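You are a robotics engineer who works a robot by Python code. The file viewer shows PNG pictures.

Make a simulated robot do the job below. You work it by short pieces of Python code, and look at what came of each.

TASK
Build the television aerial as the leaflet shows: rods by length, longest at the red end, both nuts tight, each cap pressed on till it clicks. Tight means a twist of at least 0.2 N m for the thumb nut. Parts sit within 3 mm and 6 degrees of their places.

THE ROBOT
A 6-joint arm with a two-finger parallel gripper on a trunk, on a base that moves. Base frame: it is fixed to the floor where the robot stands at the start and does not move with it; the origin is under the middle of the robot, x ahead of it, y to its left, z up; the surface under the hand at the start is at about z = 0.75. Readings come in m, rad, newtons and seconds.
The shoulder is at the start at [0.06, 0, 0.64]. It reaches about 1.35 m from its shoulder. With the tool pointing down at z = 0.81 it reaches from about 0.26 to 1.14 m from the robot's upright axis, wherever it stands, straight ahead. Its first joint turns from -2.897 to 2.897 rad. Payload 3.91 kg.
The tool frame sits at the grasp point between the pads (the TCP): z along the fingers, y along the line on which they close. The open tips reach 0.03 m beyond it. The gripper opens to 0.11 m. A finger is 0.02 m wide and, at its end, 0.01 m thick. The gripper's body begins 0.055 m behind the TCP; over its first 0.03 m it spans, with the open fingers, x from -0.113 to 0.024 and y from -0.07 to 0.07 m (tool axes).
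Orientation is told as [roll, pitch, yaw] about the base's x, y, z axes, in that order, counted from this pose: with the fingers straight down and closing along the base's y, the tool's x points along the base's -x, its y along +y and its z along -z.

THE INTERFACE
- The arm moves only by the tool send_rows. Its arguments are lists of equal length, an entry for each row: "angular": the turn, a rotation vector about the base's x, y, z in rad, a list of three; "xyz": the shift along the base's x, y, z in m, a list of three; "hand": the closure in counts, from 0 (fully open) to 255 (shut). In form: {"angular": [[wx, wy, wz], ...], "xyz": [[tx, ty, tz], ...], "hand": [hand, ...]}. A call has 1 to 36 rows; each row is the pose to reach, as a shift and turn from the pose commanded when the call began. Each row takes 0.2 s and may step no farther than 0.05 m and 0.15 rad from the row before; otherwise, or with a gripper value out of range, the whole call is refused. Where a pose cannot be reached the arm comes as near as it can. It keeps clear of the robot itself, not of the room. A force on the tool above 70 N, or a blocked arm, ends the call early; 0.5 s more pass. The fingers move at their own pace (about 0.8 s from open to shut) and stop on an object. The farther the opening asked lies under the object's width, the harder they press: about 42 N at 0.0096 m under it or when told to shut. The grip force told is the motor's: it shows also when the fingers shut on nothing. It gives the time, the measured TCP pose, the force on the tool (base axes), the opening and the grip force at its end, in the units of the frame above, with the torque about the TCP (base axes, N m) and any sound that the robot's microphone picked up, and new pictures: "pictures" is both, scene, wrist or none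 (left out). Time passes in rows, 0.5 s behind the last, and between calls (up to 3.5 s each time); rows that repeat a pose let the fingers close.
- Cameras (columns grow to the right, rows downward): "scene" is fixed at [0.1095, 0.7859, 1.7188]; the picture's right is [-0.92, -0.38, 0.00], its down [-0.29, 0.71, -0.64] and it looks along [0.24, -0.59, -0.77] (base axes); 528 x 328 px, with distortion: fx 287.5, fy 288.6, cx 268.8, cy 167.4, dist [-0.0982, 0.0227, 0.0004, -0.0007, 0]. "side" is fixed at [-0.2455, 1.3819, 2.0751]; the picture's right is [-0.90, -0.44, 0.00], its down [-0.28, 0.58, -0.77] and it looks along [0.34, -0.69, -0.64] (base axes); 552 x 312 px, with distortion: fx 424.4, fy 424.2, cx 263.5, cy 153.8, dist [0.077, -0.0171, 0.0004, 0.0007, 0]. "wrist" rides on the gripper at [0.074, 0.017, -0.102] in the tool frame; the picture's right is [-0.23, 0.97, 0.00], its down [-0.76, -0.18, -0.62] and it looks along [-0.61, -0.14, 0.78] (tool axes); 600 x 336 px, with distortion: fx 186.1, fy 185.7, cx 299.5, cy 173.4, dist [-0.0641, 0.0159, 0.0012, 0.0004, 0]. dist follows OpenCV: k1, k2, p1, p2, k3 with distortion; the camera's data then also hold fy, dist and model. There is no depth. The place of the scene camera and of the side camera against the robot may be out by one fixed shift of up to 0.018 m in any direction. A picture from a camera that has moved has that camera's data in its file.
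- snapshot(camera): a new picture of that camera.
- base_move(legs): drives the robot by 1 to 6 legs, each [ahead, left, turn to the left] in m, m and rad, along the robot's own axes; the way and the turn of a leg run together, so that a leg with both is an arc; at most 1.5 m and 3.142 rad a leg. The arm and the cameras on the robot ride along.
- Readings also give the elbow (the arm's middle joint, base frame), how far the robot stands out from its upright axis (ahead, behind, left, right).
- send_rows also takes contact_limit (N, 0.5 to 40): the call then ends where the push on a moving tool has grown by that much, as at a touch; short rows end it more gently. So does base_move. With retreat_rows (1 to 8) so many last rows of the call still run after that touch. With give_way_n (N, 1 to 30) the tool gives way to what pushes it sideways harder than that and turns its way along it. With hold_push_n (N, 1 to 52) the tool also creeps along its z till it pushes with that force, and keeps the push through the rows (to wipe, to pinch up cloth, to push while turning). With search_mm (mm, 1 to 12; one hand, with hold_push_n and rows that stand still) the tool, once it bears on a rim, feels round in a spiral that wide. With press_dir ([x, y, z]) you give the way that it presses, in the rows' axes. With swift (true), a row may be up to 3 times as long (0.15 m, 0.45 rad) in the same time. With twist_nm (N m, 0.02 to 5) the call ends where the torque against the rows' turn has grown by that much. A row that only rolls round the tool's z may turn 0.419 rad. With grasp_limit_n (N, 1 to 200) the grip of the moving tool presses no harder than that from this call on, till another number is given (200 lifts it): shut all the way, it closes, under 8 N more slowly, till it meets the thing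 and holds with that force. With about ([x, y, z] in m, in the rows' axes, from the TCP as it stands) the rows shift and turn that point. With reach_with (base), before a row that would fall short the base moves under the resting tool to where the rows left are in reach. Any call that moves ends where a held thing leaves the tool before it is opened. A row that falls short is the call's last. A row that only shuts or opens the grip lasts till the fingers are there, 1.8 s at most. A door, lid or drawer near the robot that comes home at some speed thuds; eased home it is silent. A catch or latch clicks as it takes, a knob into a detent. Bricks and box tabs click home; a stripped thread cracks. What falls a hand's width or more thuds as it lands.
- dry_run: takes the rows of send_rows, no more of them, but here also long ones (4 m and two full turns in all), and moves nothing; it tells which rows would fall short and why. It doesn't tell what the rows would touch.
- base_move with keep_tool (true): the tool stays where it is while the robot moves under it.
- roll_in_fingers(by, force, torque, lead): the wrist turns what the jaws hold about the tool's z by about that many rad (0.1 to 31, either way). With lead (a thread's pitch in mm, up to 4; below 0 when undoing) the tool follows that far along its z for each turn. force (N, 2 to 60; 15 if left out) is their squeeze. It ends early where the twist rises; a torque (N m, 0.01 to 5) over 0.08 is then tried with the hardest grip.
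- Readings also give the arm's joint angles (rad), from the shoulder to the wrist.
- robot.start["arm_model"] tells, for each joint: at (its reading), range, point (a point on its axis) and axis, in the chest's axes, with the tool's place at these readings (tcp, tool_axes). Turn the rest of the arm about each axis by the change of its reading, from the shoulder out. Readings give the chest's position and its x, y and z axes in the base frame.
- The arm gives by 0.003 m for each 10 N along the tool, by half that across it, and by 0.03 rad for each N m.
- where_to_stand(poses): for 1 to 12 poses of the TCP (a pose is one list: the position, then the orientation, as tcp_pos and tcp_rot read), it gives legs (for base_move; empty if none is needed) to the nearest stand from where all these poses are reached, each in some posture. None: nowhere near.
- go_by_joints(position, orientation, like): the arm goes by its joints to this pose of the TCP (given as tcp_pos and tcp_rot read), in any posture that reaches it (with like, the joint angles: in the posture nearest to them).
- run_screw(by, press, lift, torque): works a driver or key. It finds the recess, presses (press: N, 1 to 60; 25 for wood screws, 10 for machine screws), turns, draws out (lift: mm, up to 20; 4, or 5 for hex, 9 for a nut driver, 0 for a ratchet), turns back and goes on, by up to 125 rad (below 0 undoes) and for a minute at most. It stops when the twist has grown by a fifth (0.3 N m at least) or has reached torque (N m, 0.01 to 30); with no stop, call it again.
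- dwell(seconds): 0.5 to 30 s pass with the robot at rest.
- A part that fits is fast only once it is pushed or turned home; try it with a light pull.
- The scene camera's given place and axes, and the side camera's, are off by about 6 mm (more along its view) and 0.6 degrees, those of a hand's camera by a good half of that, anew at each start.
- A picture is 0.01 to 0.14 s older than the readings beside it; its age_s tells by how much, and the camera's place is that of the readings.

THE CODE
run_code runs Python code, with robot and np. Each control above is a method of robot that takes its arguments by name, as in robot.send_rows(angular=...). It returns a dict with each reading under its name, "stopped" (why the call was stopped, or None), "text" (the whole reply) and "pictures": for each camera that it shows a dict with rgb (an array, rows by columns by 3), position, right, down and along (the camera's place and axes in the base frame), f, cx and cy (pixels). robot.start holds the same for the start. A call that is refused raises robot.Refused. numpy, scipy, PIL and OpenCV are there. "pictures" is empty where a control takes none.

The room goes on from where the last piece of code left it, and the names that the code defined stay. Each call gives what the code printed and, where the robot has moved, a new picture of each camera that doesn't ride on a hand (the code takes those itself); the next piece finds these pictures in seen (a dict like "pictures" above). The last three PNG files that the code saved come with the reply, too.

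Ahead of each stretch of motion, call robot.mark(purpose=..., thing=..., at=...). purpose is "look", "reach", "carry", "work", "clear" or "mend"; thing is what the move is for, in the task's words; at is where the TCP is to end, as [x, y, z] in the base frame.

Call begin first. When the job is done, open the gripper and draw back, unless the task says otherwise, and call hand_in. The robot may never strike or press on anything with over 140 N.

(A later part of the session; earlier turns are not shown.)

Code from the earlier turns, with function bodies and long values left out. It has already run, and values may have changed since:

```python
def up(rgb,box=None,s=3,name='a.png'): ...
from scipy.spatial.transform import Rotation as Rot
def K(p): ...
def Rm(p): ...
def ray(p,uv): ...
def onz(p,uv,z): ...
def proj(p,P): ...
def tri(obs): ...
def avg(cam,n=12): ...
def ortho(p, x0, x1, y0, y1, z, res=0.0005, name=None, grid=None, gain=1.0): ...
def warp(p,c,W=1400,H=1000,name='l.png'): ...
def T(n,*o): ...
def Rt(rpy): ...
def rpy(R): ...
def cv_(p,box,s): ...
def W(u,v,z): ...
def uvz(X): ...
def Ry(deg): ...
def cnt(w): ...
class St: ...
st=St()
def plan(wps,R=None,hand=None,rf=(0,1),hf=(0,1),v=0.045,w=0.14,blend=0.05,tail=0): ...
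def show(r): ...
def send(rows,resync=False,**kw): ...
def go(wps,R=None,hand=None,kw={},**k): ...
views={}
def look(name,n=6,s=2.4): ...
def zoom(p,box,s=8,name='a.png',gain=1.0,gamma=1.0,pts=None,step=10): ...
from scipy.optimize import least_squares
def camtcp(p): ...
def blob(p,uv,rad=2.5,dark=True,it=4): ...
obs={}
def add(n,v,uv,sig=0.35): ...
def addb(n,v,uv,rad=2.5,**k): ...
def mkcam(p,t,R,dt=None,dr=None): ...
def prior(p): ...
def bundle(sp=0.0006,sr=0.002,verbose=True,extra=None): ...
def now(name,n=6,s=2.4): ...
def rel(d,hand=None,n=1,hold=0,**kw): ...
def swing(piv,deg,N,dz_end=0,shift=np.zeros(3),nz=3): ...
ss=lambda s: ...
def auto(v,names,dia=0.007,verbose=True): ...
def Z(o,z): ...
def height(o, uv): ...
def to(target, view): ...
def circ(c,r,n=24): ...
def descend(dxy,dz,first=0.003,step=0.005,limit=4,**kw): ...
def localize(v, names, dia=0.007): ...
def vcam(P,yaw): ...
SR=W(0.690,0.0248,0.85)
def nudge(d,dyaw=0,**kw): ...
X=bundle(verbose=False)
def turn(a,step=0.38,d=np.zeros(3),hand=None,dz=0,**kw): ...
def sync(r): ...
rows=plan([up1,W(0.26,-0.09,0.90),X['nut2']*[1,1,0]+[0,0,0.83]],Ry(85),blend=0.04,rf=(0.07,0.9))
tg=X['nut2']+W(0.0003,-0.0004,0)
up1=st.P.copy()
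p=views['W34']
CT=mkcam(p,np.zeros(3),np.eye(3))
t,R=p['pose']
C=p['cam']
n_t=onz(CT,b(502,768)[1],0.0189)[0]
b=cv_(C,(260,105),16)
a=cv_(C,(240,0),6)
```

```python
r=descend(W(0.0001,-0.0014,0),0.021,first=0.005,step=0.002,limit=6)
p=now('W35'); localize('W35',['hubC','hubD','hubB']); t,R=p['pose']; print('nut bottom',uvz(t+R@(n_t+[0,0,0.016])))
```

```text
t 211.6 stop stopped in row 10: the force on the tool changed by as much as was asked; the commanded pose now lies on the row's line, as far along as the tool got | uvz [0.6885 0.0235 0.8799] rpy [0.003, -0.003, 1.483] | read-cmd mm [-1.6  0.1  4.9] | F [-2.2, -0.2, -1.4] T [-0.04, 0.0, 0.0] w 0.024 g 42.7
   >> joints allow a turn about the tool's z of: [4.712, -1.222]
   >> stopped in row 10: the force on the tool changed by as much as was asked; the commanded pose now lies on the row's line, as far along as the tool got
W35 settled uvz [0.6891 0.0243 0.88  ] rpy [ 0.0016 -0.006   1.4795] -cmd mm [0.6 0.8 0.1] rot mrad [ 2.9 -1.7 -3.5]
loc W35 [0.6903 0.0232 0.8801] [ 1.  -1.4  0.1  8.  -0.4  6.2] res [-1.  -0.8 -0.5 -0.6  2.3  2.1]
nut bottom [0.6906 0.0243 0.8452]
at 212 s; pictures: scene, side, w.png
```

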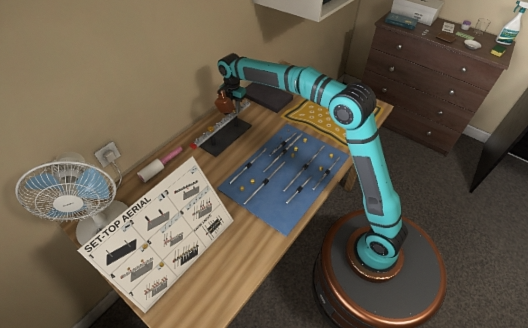

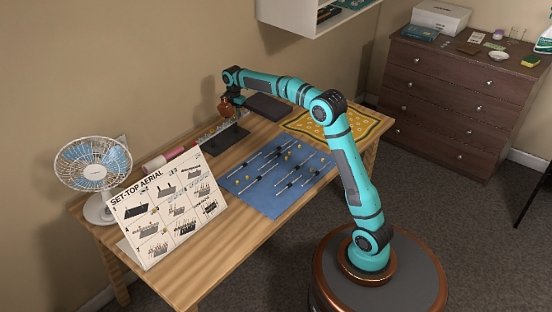

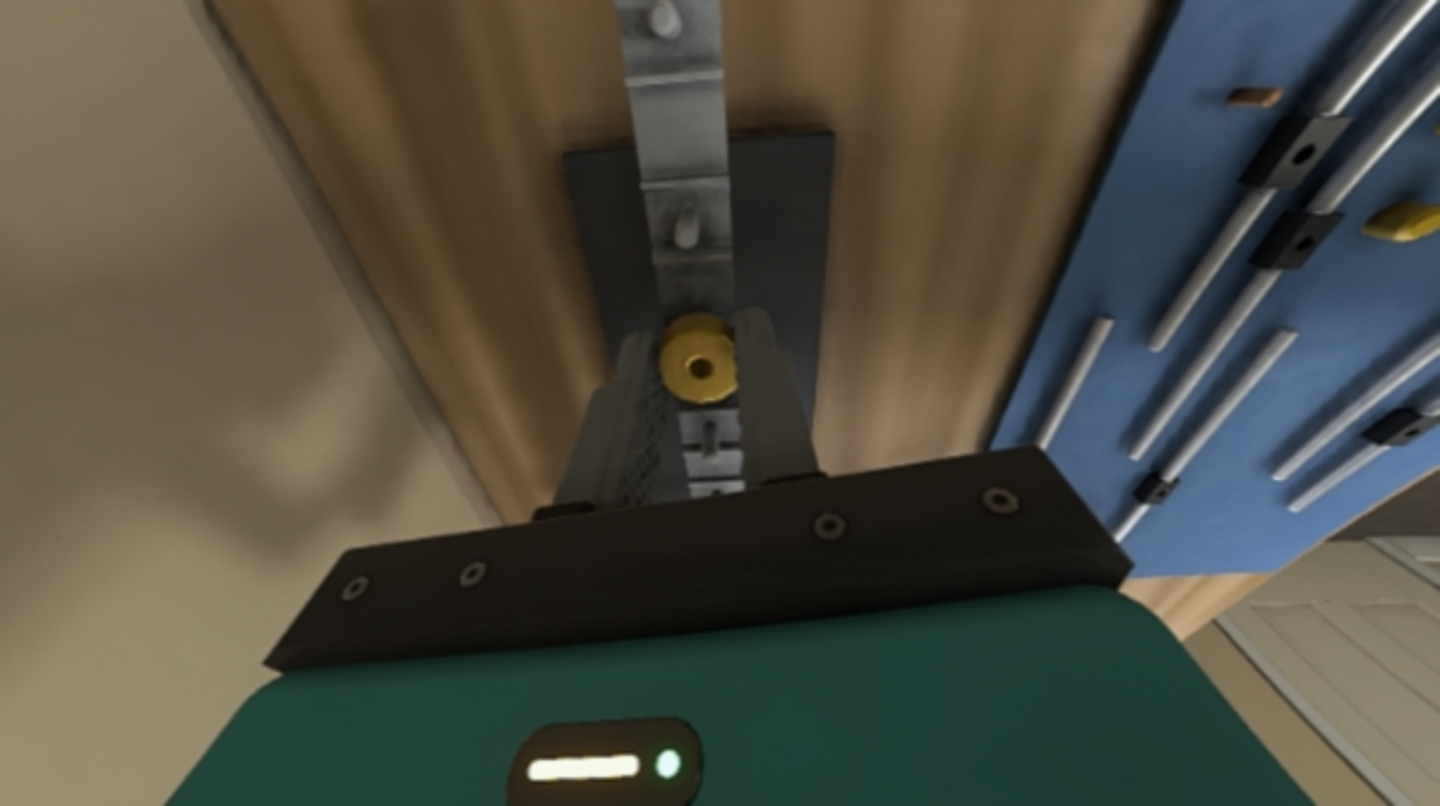

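```python
obs['hubB'].pop('W35',None)
robot.mark(purpose='work',thing='second thumb nut: screw it down tight',at=(SR*[1,1,0]+[0,0,0.875]).tolist())
r=turn(4.5,0.35,d=W(-0.0003,0,0),hold_push_n=5,twist_nm=0.15,resync=True)
if r['stopped'] is None and np.hypot(*r['contact_force'][:2])<9:
    r=robot.roll_in_fingers(by=31,force=15,torque=0.3,lead=1.0); sync(r)
p=now('W36')
```

```text
t 215.7 stop None | uvz [0.6891 0.0236 0.8789] rpy [0.0, -0.003, -3.016] | read-cmd mm [ 0.9  0.1 -1. ] | F [2.6, 0.9, 4.1] T [-0.01, 0.0, 0.03] w 0.024 g 42.0
   >> joints allow a turn about the tool's z of: [0.175, -5.585]
t 273.8 stop None | uvz [0.6882 0.0233 0.8763] rpy [-0.003, -0.006, -2.851] | read-cmd mm [0. 0. 0.] | F [-0.4, 0.6, -0.3] T [0.01, -0.02, -0.01] w 0.0383 g 0.1
   >> mean force: [0.55, 0.14, -0.06]
   >> fingers rolled: 15.533
   >> strokes: 6
W36 settled uvz [0.6877 0.0232 0.8763] rpy [-0.003  -0.006  -2.8548] -cmd mm [-0.6 -0.1 -0. ] rot mrad [-0.  -0.  -3.8]
at 274 s; pictures: scene, side, w.png
```

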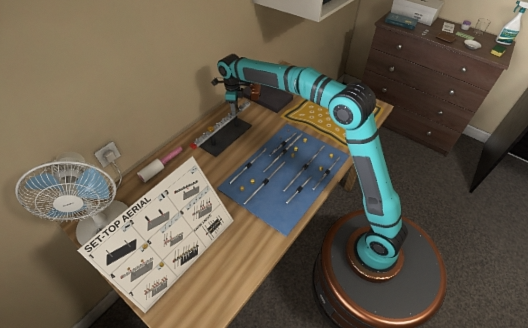

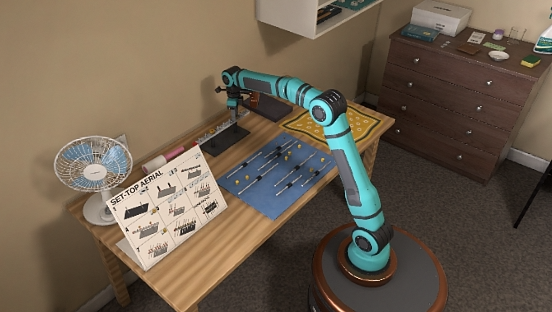

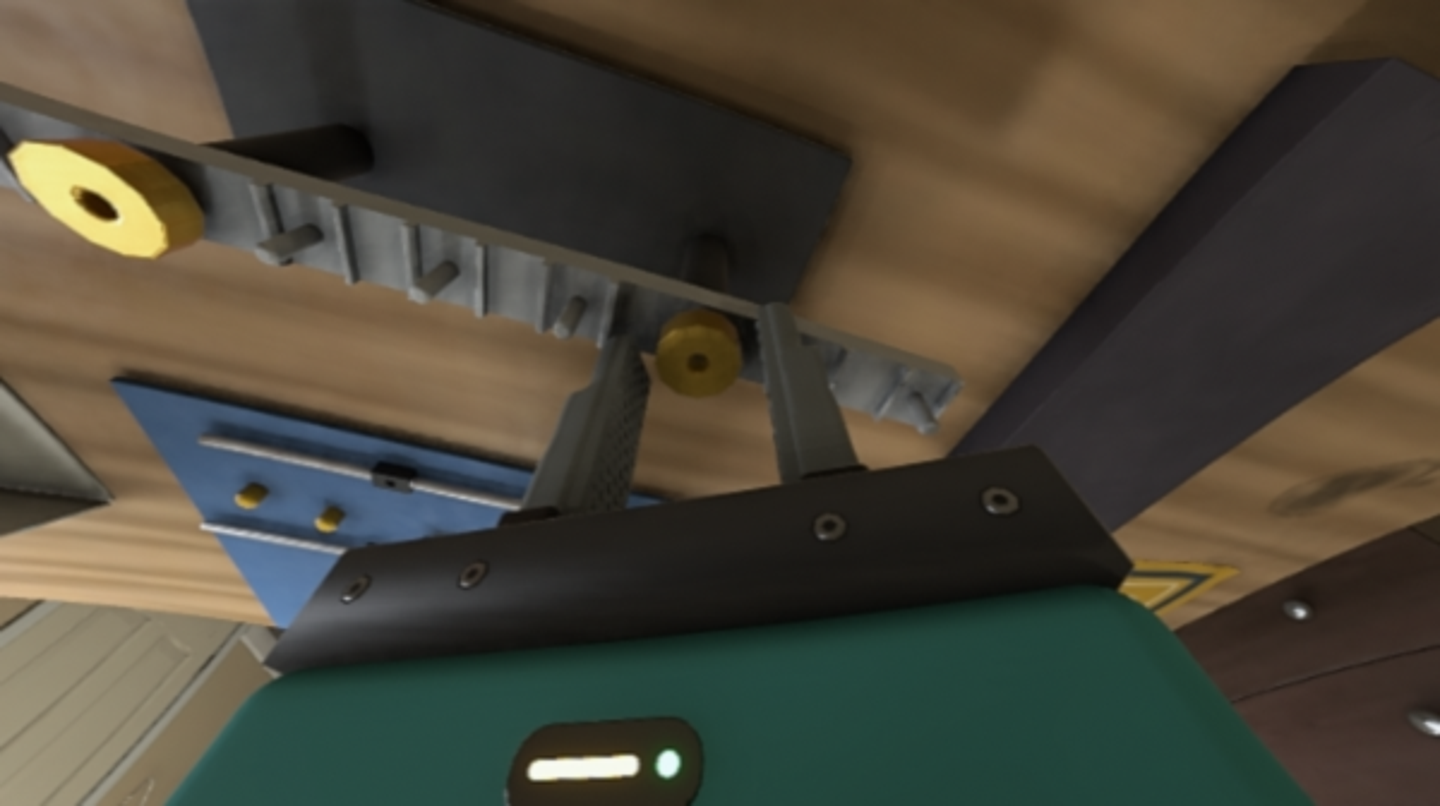

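```python
r=robot.roll_in_fingers(by=15,force=15,torque=0.3,lead=1.0); sync(r)
p=now('W37')
```

```text
t 332.1 stop the grip shut on nothing | uvz [0.6909 0.0199 0.8757] rpy [-0.002, 0.004, 0.178] | read-cmd mm [0. 0. 0.] | F [1.2, 0.2, -0.8] T [-0.01, -0.02, 0.05] w 0.0583 g 0.1
   >> mean force: [1.58, -3.87, 1.04]
   >> fingers rolled: 9.425
   >> strokes: 4
   >> stopped: the grip shut on nothing
W37 settled uvz [0.6899 0.0214 0.8757] rpy [-0.0055  0.0045  0.1782] -cmd mm [-1.   1.5  0. ] rot mrad [-3.6 -0.1  0.2]
at 332 s; pictures: scene, side, w.png
```

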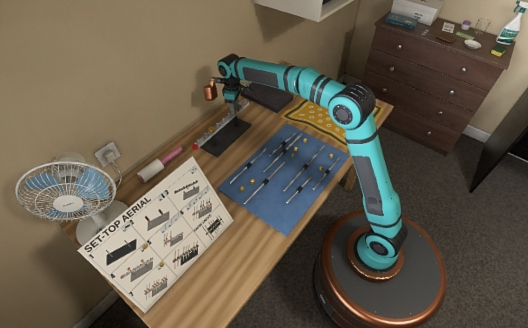

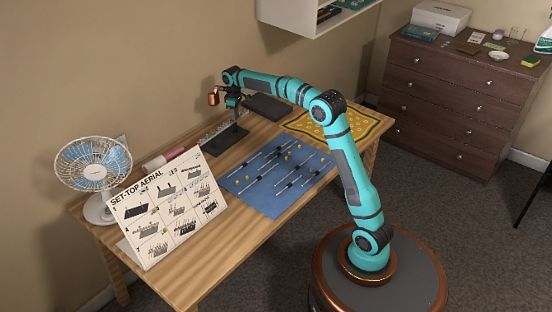

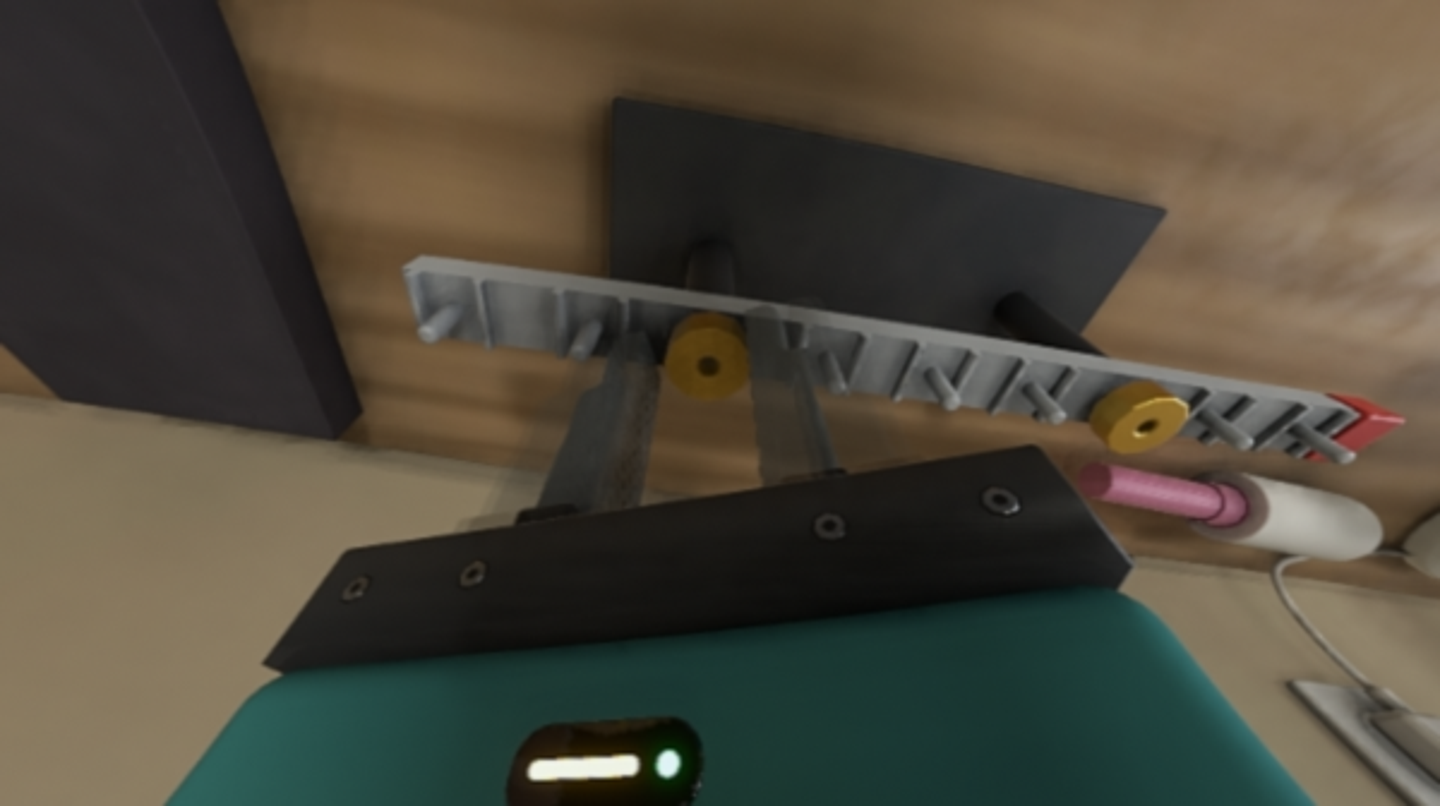

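```python
print(r['text'])
for i in range(4):
    q=robot.snapshot(camera='wrist')['pictures']['wrist']; print(q['age_s'],q['position'])
    up(q['rgb'],(200,90,400,230),4,'s%d.png'%(i%3))
```

```text
time_s: 332.1
tcp_pos: [0.6752, -0.1478, 0.8757]
tcp_rot: [-0.002, 0.004, 0.178]
contact_force: [1.2, 0.2, -0.8]
mean force: [1.58, -3.87, 1.04]
torque: [-0.01, -0.02, 0.05]
gripper_width: 0.0583
grip_force: 0.1
joint angles: [0.295, 0.442, 0.0, 1.34, -0.003, 1.354, -0.473]
elbow: [0.1506, 0.0141, 1.1567]
robot x, y, heading: [-0.1921, 0.0979, -0.001]
stands out: [0.992, 0.304, 0.305, 0.305]
chest position: [-0.1292, 0.0997, 0.6392]
chest axes: [[1.0, -0.0011, -0.005], [0.0011, 1.0, 0.0012], [0.005, -0.0012, 1.0]]
fingers rolled: 9.425
strokes: 4
stopped: the grip shut on nothing
0.049 [ 0.599  -0.1419  0.9778]
0.049 [ 0.599  -0.1419  0.9778]
0.049 [ 0.599  -0.1419  0.9778]
0.049 [ 0.599  -0.1419  0.9778]
at 332 s; pictures: s1.png, s2.png, s0.png
```

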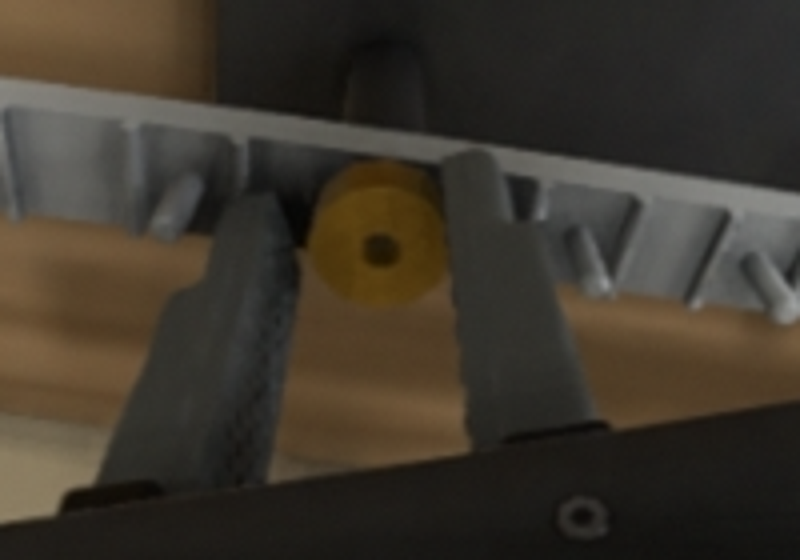

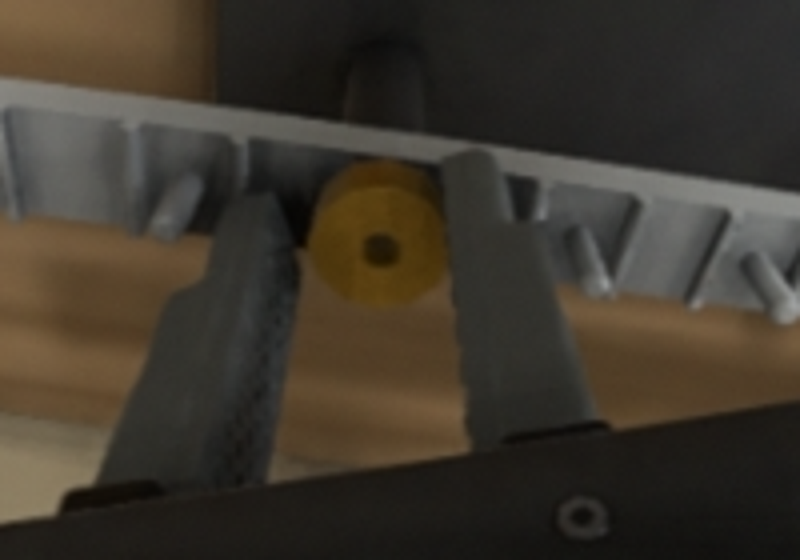

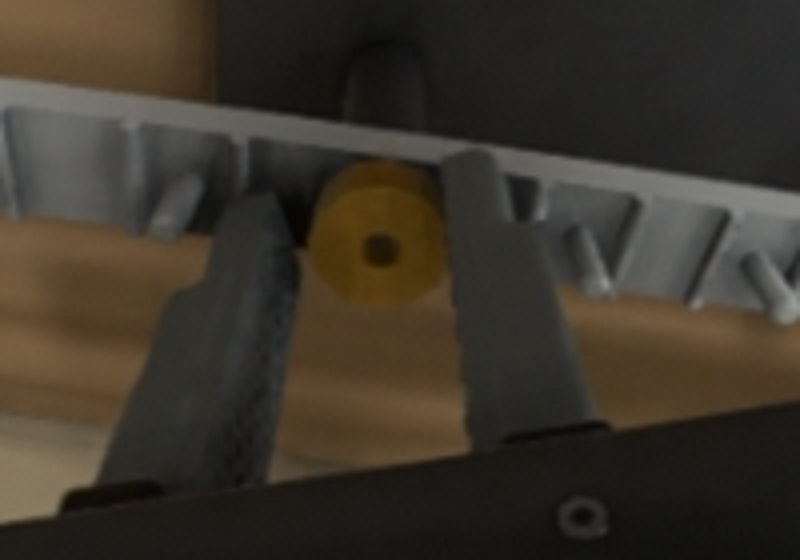

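```python
p=now('W37'); C=p['cam']; f=cv_(C,(0,0),2.4); s_=cv_(C,(200,90),4)
print('nut2',Z(s_(379,247),0.8555),height(s_(379,247),[0.6893,0.0246]))
print('nut1',height(f(1146,424),[0.689,0.185]),'plate',Z(f(616,99),.7555),Z(f(1166,211),.7555))
zoom(p,(160,95,380,185),6,'a.png',1.2,0.7);zoom(p,(370,130,590,205),6,'b.png',1.2,0.7);
```

```text
W37 settled uvz [0.6899 0.0214 0.8757] rpy [-0.0055  0.0045  0.1782] -cmd mm [-1.   1.5  0. ] rot mrad [-3.6 -0.1  0.2]
nut2 [0.6899 0.0235 0.8555] [0.6895 0.0235 0.8562]
nut1 [0.6836 0.1871 0.8525] plate [ 0.6333 -0.0274  0.7555] [0.6216 0.2306 0.7555]
at 332 s; pictures: w.png, a.png, b.png
```

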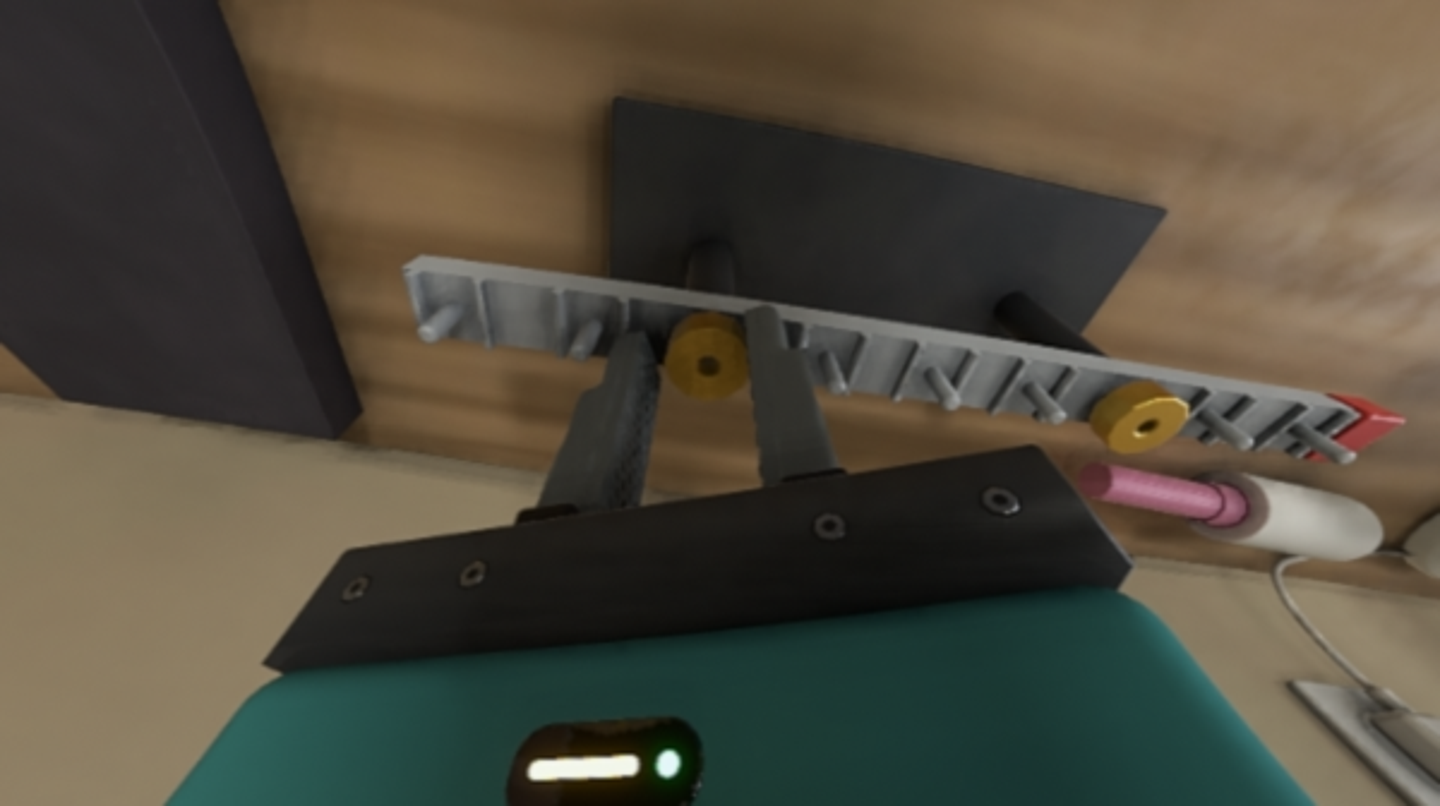

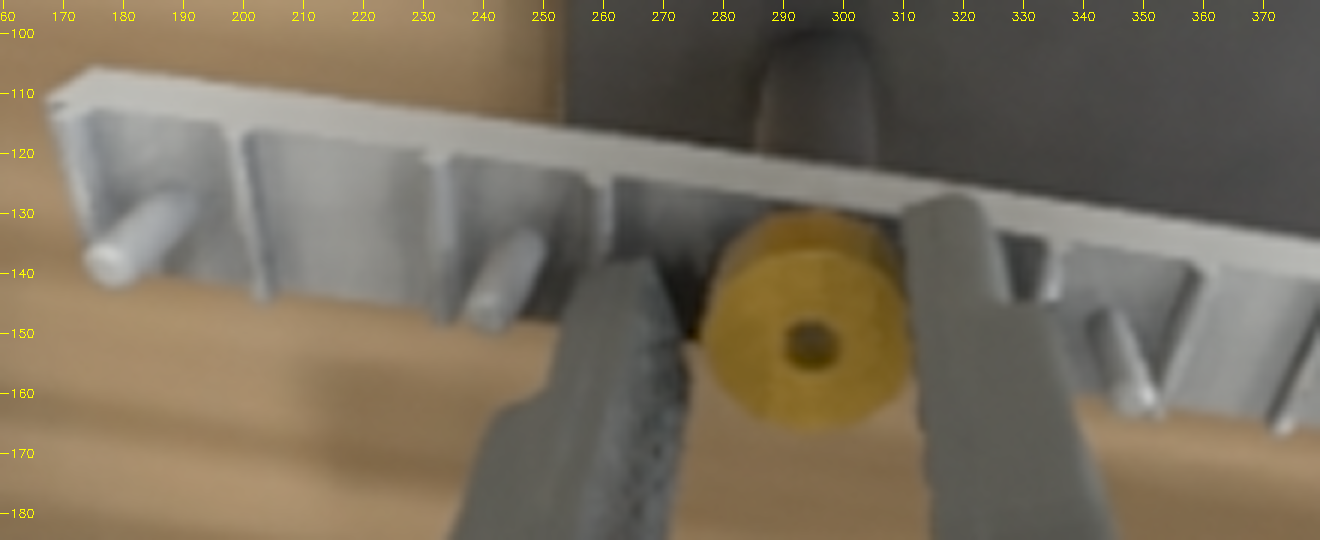

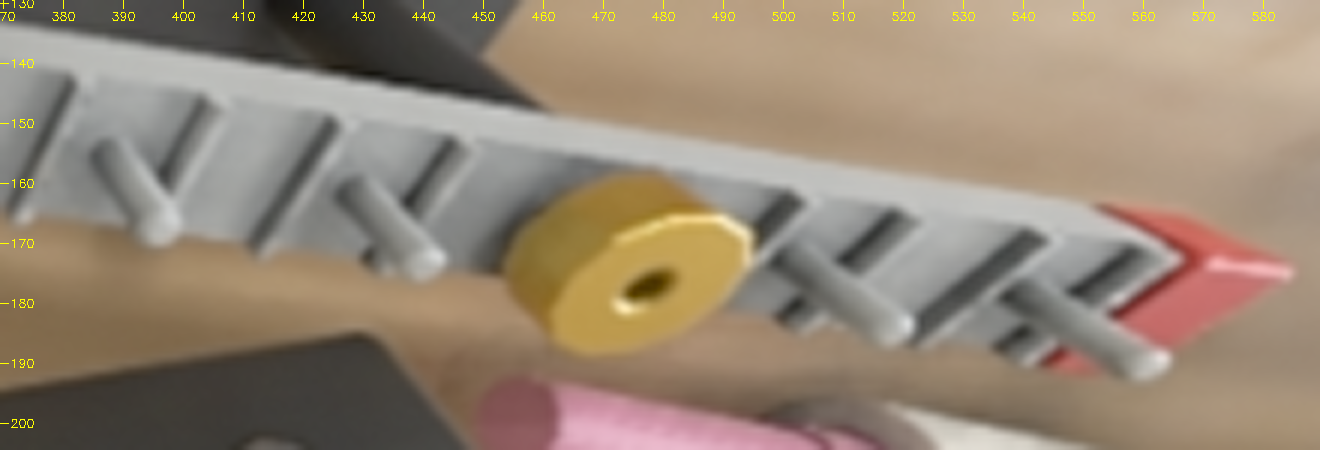

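```python
robot.mark(purpose='work',thing='second thumb nut: tighten it',at=W(0.6897,0.0235,0.876).tolist())
r=rel(W(-0.0002,0.0022,0),255,1,3)
r=turn(1.6,0.048,twist_nm=0.28,dz=-0.0003)
```

```text
t 333.3 stop None | uvz [0.6919 0.0226 0.8753] rpy [-0.004, 0.004, 0.184] | read-cmd mm [ 1.2  0.4 -0.4] | F [0.8, -2.0, 1.9] T [-0.29, 0.03, 0.11] w 0.0249 g 42.3
   >> mean force: [0.25, 0.0, 1.77]
   >> joints allow a turn about the tool's z of: [3.491, -2.443]
t 334.8 stop stopped in row 4: the torque grew by the amount asked; the commanded pose is now the measured one | uvz [0.692  0.0228 0.8752] rpy [-0.004, 0.009, 0.058] | read-cmd mm [ 1.3  0.7 -0.2] | F [-1.1, -0.9, 0.3] T [0.01, 0.05, -0.07] w 0.0249 g 41.8
   >> joints allow a turn about the tool's z of: [3.316, -2.618]
   >> stopped in row 4: the torque grew by the amount asked; the commanded pose is now the measured one
at 335 s; pictures: scene, side
```

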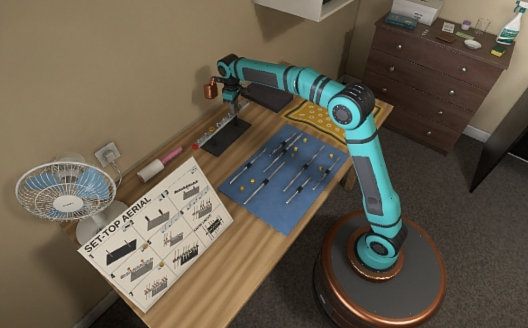

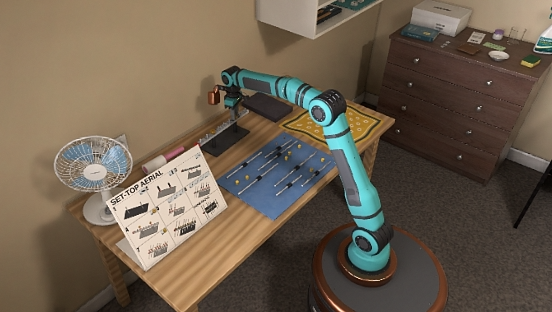

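```python
p=now('W38'); C=p['cam']; f=cv_(C,(0,0),2.4)
zoom(p,(160,85,380,185),6,'a.png',1.2,0.7);zoom(p,(370,100,590,205),6,'b.png',1.2,0.7)
zr=0.7625
a1=cv_(views['W1']['cam'],(285,0),6.5); f8=cv_(views['W8']['cam'],(0,0),2.4); f14=cv_(views['W14']['cam'],(0,0),2.4); f19=cv_(views['W19']['cam'],(0,0),2.4); f24=cv_(views['W24']['cam'],(0,0),2.4); f18=cv_(views['W18']['cam'],(0,0),2.4);f10=cv_(views['W10']['cam'],(0,0),2.4)
ends=dict(A=(f24(510,115),f18(1256,314)),B=(f18(1200,147),f10(1208,371)),C=(f24(183,196),f19(596,452)),D=(f24(157,246),f19(463,356)),E=(f19(366,336),f10(1060,354)),F=(f24(814,112),f19(1053,321)),G=(f19(961,221),f18(1290,350)))
ends['C']=(f24(183,196),f18(1087,310))
ryaw={}
for n,(e1,e2) in ends.items():
    A_,B_=Z(e1,zr),Z(e2,zr); d_=B_-A_; ryaw[n]=76-np.degrees(np.arctan2(d_[0],d_[1]))
    print(n,'len',round(np.linalg.norm(d_),4),'mid',(A_+B_)/2,'hub',uvz(X['hub'+n]),'yaw',round(ryaw[n],2))
```

```text
W38 settled uvz [0.6908 0.0219 0.8763] rpy [-0.0052  0.0078  0.0583] -cmd mm [-1.2 -0.9  1.1] rot mrad [-1.1 -1.3  0.3]
A len 0.3208 mid [0.2733 0.0499 0.7625] hub [0.2741 0.0494 0.768 ] yaw 75.72
B len 0.2691 mid [0.3616 0.2177 0.7625] hub [0.3634 0.2164 0.7682] yaw 76.02
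C len 0.2962 mid [0.3984 0.0309 0.7625] hub [0.3988 0.0301 0.768 ] yaw 75.36
D len 0.1951 mid [ 0.4307 -0.0086  0.7625] hub [ 0.4298 -0.0088  0.768 ] yaw 71.56
E len 0.2448 mid [0.4752 0.191  0.7625] hub [0.4753 0.1897 0.7684] yaw 76.1
F len 0.2216 mid [0.1818 0.0209 0.7625] hub [0.1823 0.0204 0.7676] yaw 75.43
G len 0.171 mid [0.2288 0.1657 0.7625] hub [0.2308 0.1636 0.7687] yaw 74.11
at 335 s; pictures: w.png, a.png, b.png
```

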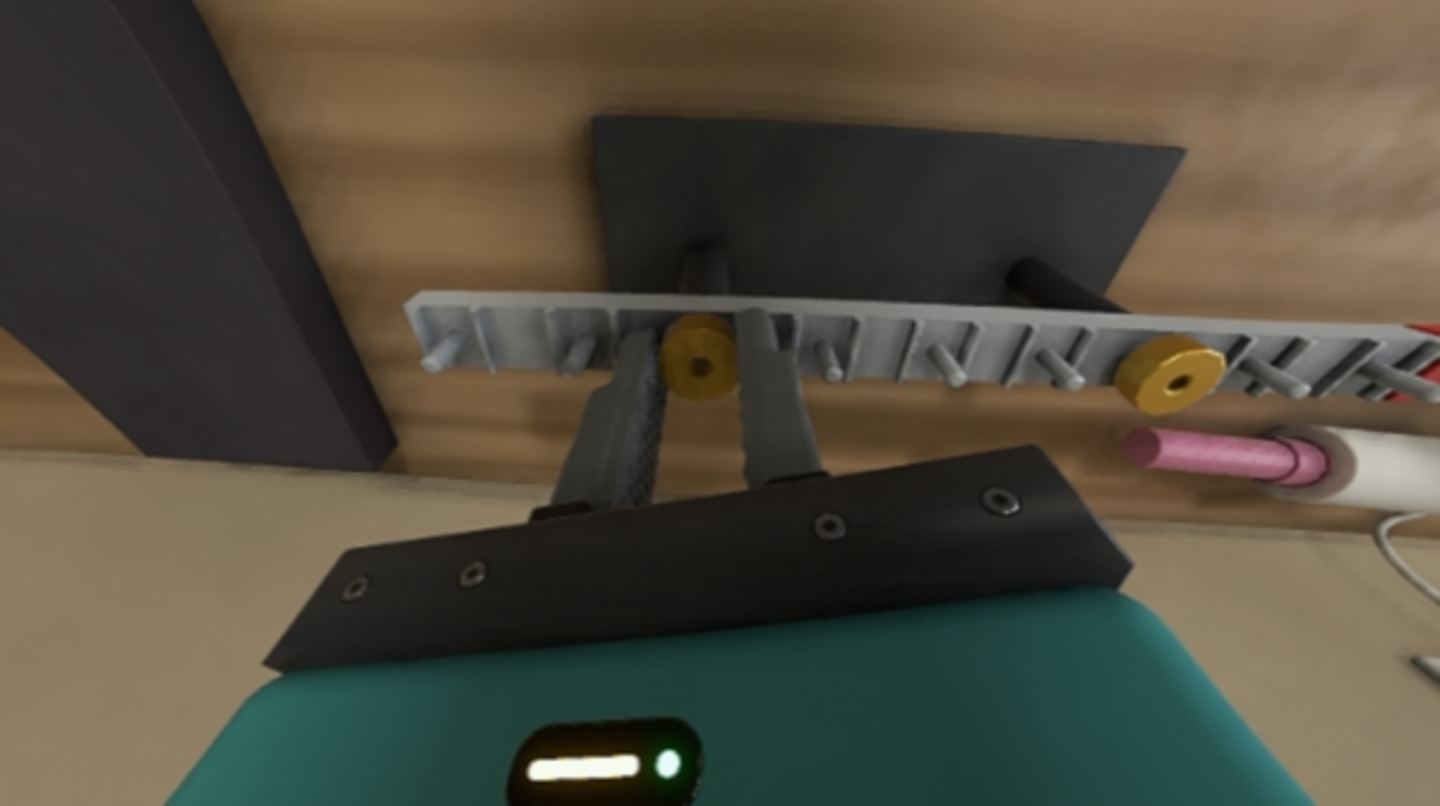

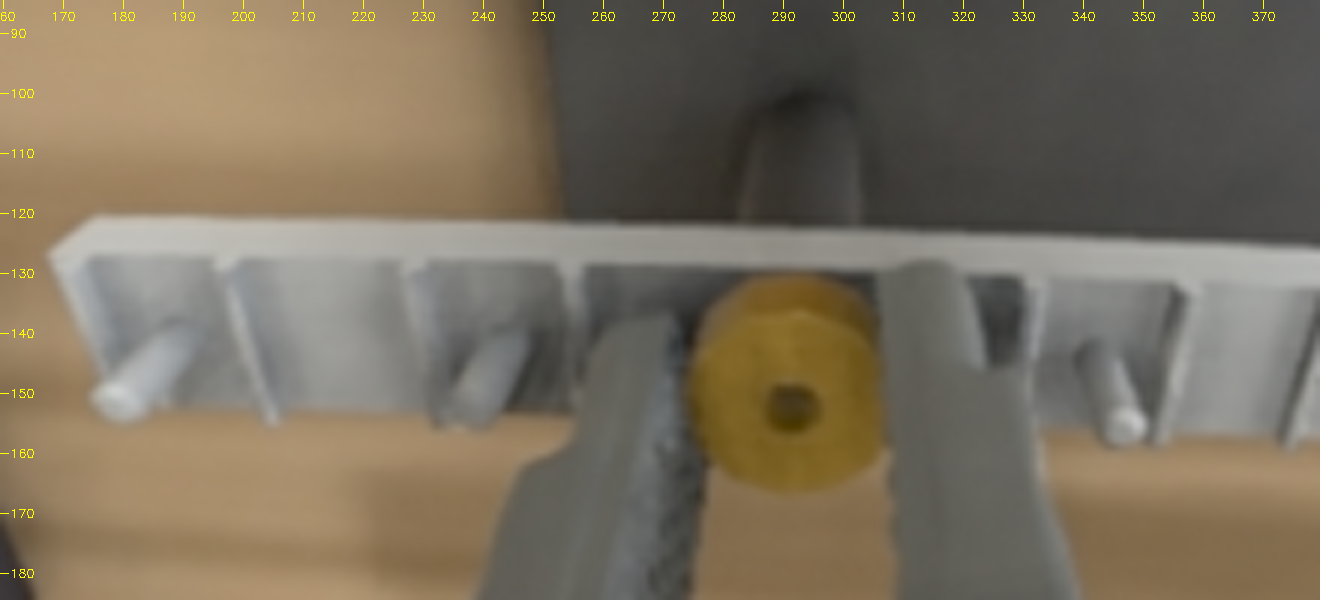

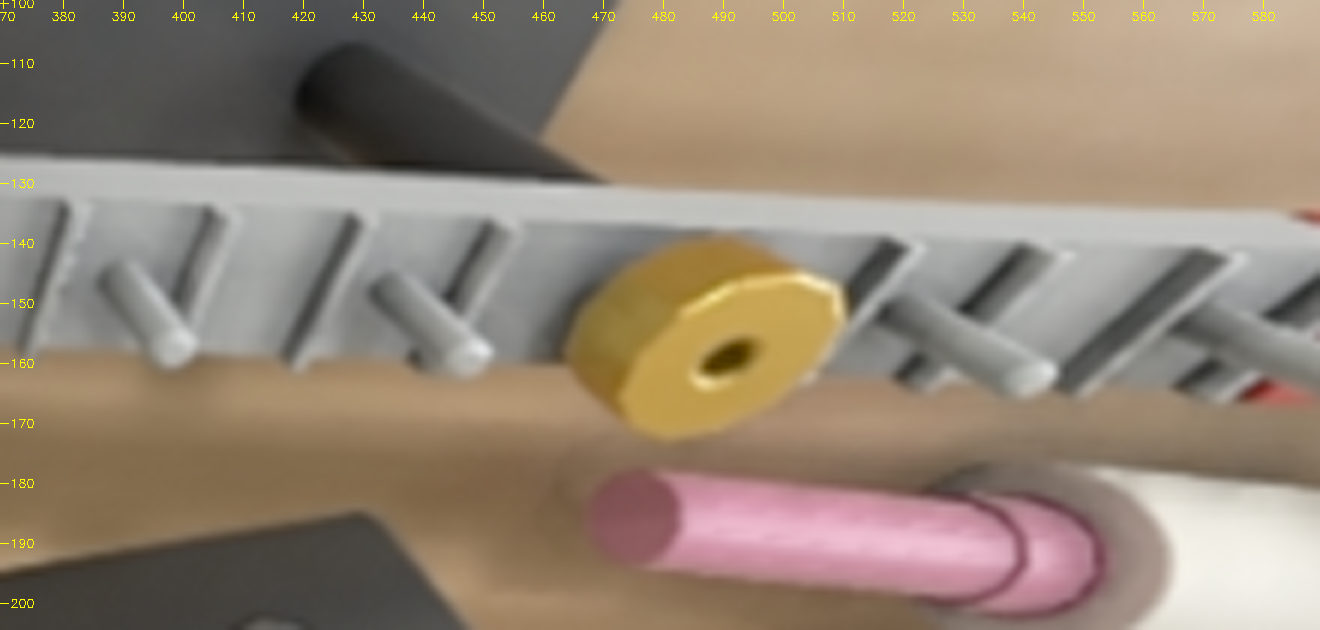

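```python
a=cv_(C,(160,85),6); b=cv_(C,(370,100),6)
tops={7:a(117,401),6:a(466,412),5:a(1126,426),4:b(175,347),3:b(467,357),2:b(1029,375)}
SP={1:0.245,2:0.20,3:0.12,4:0.08,5:0.04,6:-0.04,7:-0.085}
for z in (0.857,0.8585): print(z,{k:Z(o,z)[:2] for k,o in tops.items()})
def fitboom(obs_,x0=(0.69,0.023,2.6,0.858)):
    def res(x):
        e=np.array([-np.sin(np.radians(x[2])),np.cos(np.radians(x[2]))])
        return np.concatenate([proj(o[0],W(*(x[:2]+SP[k]*e),x[3]))[0]-o[1] for k,o in obs_])
    s=least_squares(res,x0,x_scale=[.001,.001,.1,.001]); return s.x,s.fun.round(1)
print(fitboom(list(tops.items())))
C7=views['W37']['cam']; a7=cv_(C7,(160,95),6); b7=cv_(C7,(370,130),6)
t37={7:a7(108,266),6:a7(486,315),5:a7(1136,400),4:b7(159,227),3:b7(423,262),2:b7(892,328),1:b7(1145,364)}
print(fitboom(list(t37.items())))
print('nuts',Z(b(724,358),0.8555),Z(a(791,403),0.8555),'plate',Z(f(594,117),.7555),Z(f(1186,150),.7555))
print('rib gap',Z(b(222,212),0.842),Z(b(75,205),0.842),Z(a(1035,280),0.842),Z(a(1185,285),0.842))
```

```text
0.857 {7: array([ 0.697 , -0.0633]), 6: array([ 0.6954, -0.0187]), 5: array([0.6908, 0.064 ]), 4: array([0.6889, 0.1043]), 3: array([0.6868, 0.1443]), 2: array([0.6825, 0.2253])}
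0.8585 {7: array([ 0.696 , -0.0622]), 6: array([ 0.6944, -0.0182]), 5: array([0.6898, 0.0635]), 4: array([0.688 , 0.1032]), 3: array([0.6859, 0.1428]), 2: array([0.6816, 0.2227])}
(array([0.6917, 0.0227, 2.8566, 0.8589]), array([-0.3,  0.2,  1. , -0.5, -0.9,  0. , -0.3, -0.1,  0.3,  0. ,  0.3,  0.3]))
(array([0.6902, 0.0247, 2.6873, 0.8582]), array([ 0.2,  0.1,  0.3, -0.2, -1. , -0.4,  0.1, -0. ,  0.1,  0.3,  0.1,  0.3,  0.2,  0. ]))
nuts [0.6845 0.1824 0.8555] [0.6918 0.0218 0.8555] plate [ 0.6355 -0.0294  0.7555] [0.623  0.2294 0.7555]
rib gap [0.6765 0.1123 0.842 ] [0.6774 0.0921 0.842 ] [0.6789 0.0522 0.842 ] [0.6779 0.0719 0.842 ]
at 335 s; pictures: none, as the robot has not moved
```

```python
boom=dict(o=np.array([0.691,0.023]),a=2.8,z=0.8585)
def pin(k,z=None):
    e=np.array([-np.sin(np.radians(boom['a'])),np.cos(np.radians(boom['a']))]); return W(*(boom['o']+SP[k]*e),boom['z'] if z is None else z)
def atz(P,z): P=np.array(P,float).copy(); P[2]=z; return P
def zoomat(p,P,hw=35,hh=35,s=14,name='a.png',pts=None,gain=1.3,gamma=0.65):
    uv=proj(p['cam'],P)[0]; x0=int(uv[0]-hw); y0=max(0,int(uv[1]-hh)); print(name,'origin',(x0,y0),'scale',s)
    zoom(p,(x0,y0,x0+2*hw,y0+2*hh),s,name,gain,gamma,pts=pts); return cv_(p['cam'],(x0,y0),s)
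robot.mark(purpose='clear',thing='second thumb nut',at=(st.P+[0,0,0.05]).tolist())
r=rel([0,0,0],cnt(0.034),1,0)
robot.mark(purpose='reach',thing='longest rod (320 mm)',at=atz(X['hubA'],0.7915).tolist())
r=go([atz(st.P,0.93),W(0.31,0.045,0.89),atz(X['hubA'],0.825)],Ry(ryaw['A']),blend=0.04,rf=(0.08,0.9))
p=now('W39'); auto('W39',['hubA','hubG','hubC'])
z_=zoomat(p,X['hubA'],pts=proj(p['cam'],circ(X['hubA'],0.003,8)))
```

```text
t 335.6 stop None | uvz [0.692  0.0225 0.8755] rpy [-0.003, 0.01, 0.071] | read-cmd mm [-0.  -0.3  0.3] | F [-0.9, 0.0, -0.1] T [0.03, -0.04, 0.0] w 0.0341 g 0.0
   >> mean force: [-0.7, -0.12, -0.03]
   >> joints allow a turn about the tool's z of: [3.316, -2.618]
t 339.6 stop None | uvz [0.2717 0.0465 0.8272] rpy [0.002, 0.001, 1.331] | read-cmd mm [-2.4 -2.9  2.2] | F [-0.5, 0.7, 0.1] T [0.03, 0.02, 0.0] w 0.0341 g 0.1
   >> joints allow a turn about the tool's z of: [4.538, -1.396]
W39 settled uvz [0.2717 0.0465 0.8276] rpy [ 0.0002 -0.0029  1.3305] -cmd mm [-2.4 -2.9  2.6] rot mrad [ 2.8 -0.5  8.9]
hubA W39 [289.93 131.14] [-0.91 -0.08] rad 6.5
hubG W39 [348.7  217.91] [ 2.73 12.57] rad 4.7
hubC W39 [161.58 140.67] [-0.87  0.04] rad 6.3
a.png origin (255, 96) scale 14
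at 340 s; pictures: scene, side, w.png, a.png
```

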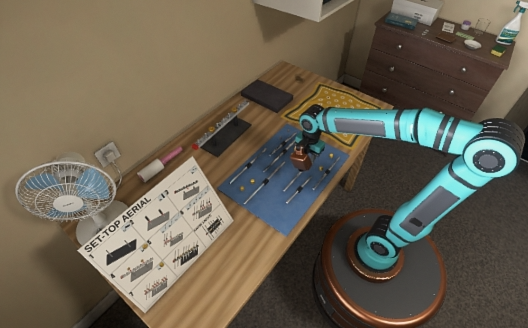

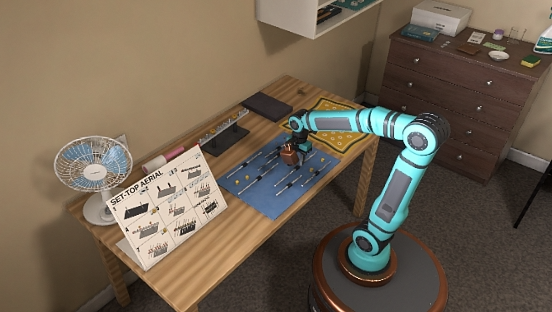

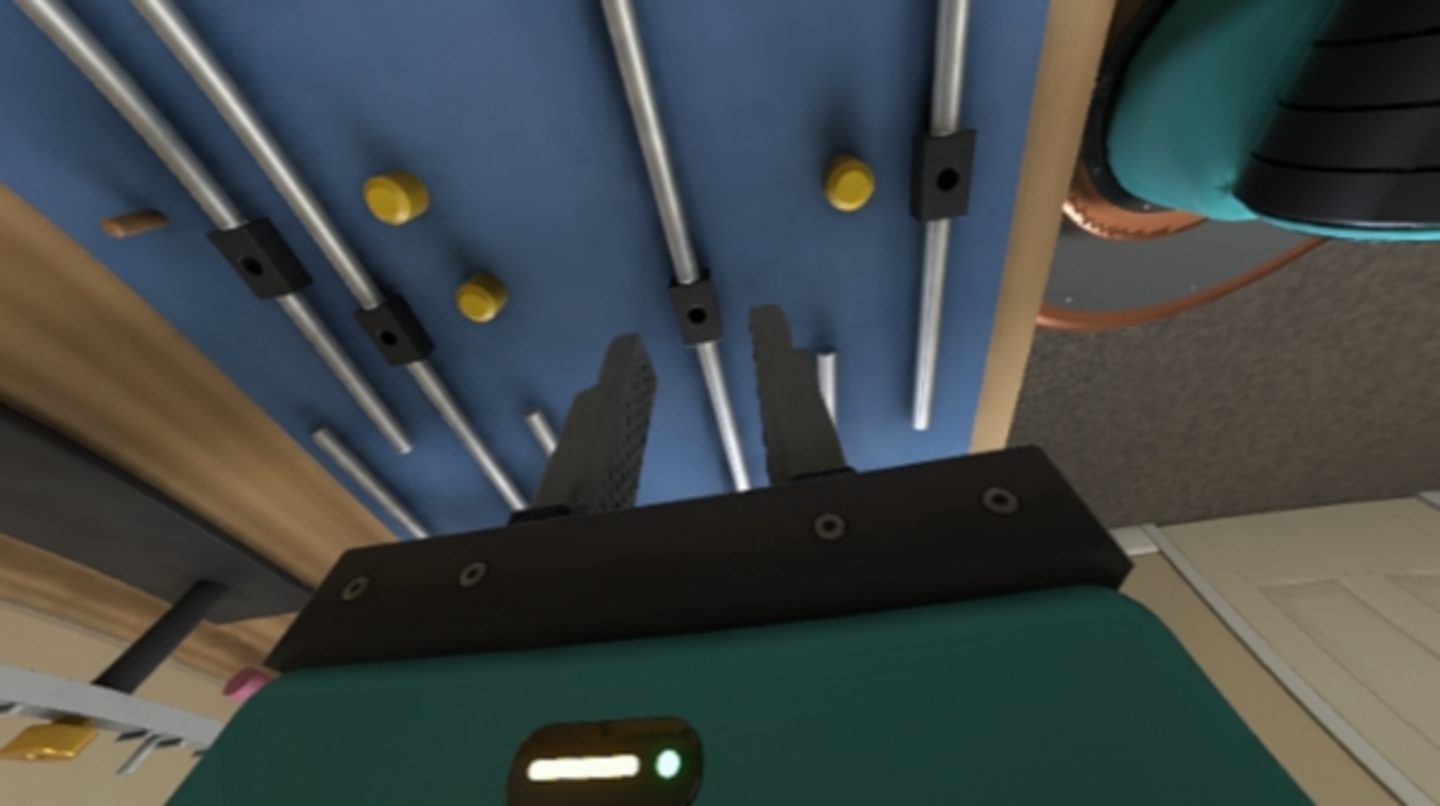

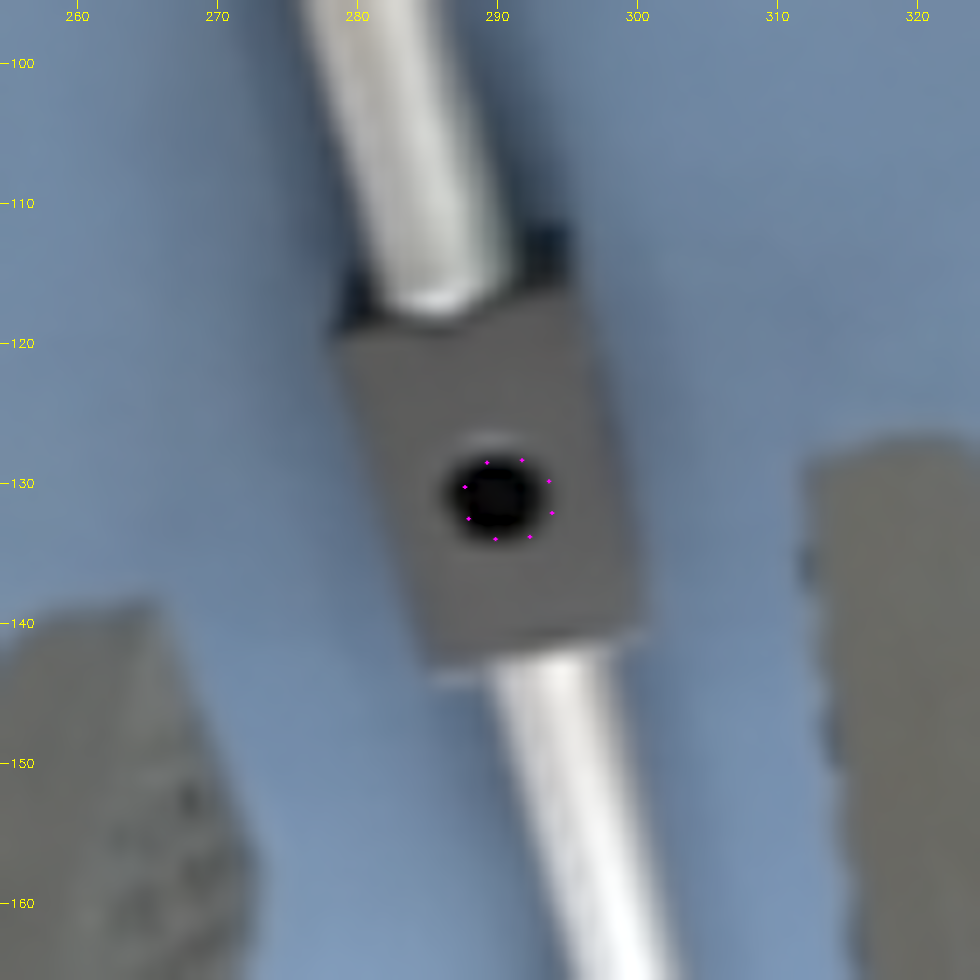

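```python
obs['hubG'].pop('W39',None)
localize('W39',['hubA','hubC','hubD','hubF'])
def rebase(v,yaw=True):
    t,R=views[v]['pose']; st.P=t.copy()
    if yaw:
        rv=Rot.from_matrix(R@st.R.T).as_rotvec(); st.R=Rot.from_rotvec([0,0,rv[2]*0.7]).as_matrix()@st.R
def pickrod(n,v):
    p=views[v]; rebase(v)
    tg=onz(p['cam'],obs['hub'+n][v][0]+[0,-0.4],0.7683)[0]; print('hub',uvz(tg)); tg[2]=0.7915
    go([tg],Ry(ryaw[n]),v=0.025); rel([0,0,0],255,1,1)
    q=now('G'+n); return q
def carryrod(n,k,via=None):
    robot.mark(purpose='carry',thing='rod %s onto pin %d from the red end'%(dict(A='320 mm',C='295 mm',B='270 mm',E='245 mm',F='220 mm',D='195 mm',G='170 mm')[n],k),at=pin(k,0.8755).tolist())
    wp=[atz(st.P,0.925)]+(via or [])+[pin(k,0.935),pin(k,0.903)]
    go(wp,Ry(-14+boom['a']),blend=0.05,rf=(0.15,0.8))
    return now('H'+n)
q=pickrod('A','W39')
if 0.012<st.r['gripper_width']<0.018:
    p=carryrod('A',1)
    pts=np.concatenate([proj(p['cam'],circ(pin(k),0.0025,8)) for k in (2,3,4)])
    zoom(p,(130,90,350,200),6,'a.png',1.3,0.65,pts=pts)
```

```text
loc W39 [0.271  0.047  0.8277] [-0.6  0.6  0.2  0.   0.5 -2.4] res [ 0.  -0.2  0.2 -0.  -0.2 -0.2  0.1  0.5]
hub [0.2741 0.0491 0.7683]
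t 340.8 stop None | uvz [0.2766 0.0498 0.7912] rpy [0.002, 0.001, 1.331] | read-cmd mm [ 2.5  0.7 -0.3] | F [0.0, 0.0, 0.3] T [0.0, 0.02, -0.01] w 0.0341 g 0.1
   >> joints allow a turn about the tool's z of: [4.538, -1.396]
t 341.6 stop None | uvz [0.2766 0.0499 0.7911] rpy [-0.004, -0.005, 1.331] | read-cmd mm [ 2.6  0.8 -0.4] | F [-0.4, -0.5, 0.1] T [-0.01, -0.03, 0.0] w 0.0147 g 41.9
   >> mean force: [0.07, 0.04, -0.13]
   >> joints allow a turn about the tool's z of: [4.538, -1.396]
GA settled uvz [0.2758 0.0499 0.7897] rpy [-0.0045 -0.0071  1.3294] -cmd mm [ 1.7  0.8 -1.8] rot mrad [ 5.8 -6.1  7.8]
t 345.7 stop None | uvz [0.6789 0.2704 0.9009] rpy [-0.004, 0.002, -0.185] | read-cmd mm [-0.2  2.7 -2.1] | F [-0.4, -0.3, 0.0] T [0.0, 0.04, 0.02] w 0.0147 g 41.6
   >> joints allow a turn about the tool's z of: [2.793, -3.142]
HA settled uvz [0.68   0.2709 0.9001] rpy [-0.0031 -0.0001 -0.1877] -cmd mm [ 1.   3.2 -2.9] rot mrad [-3.1  0.5  7.8]
at 346 s; pictures: scene, side, w.png, a.png
```

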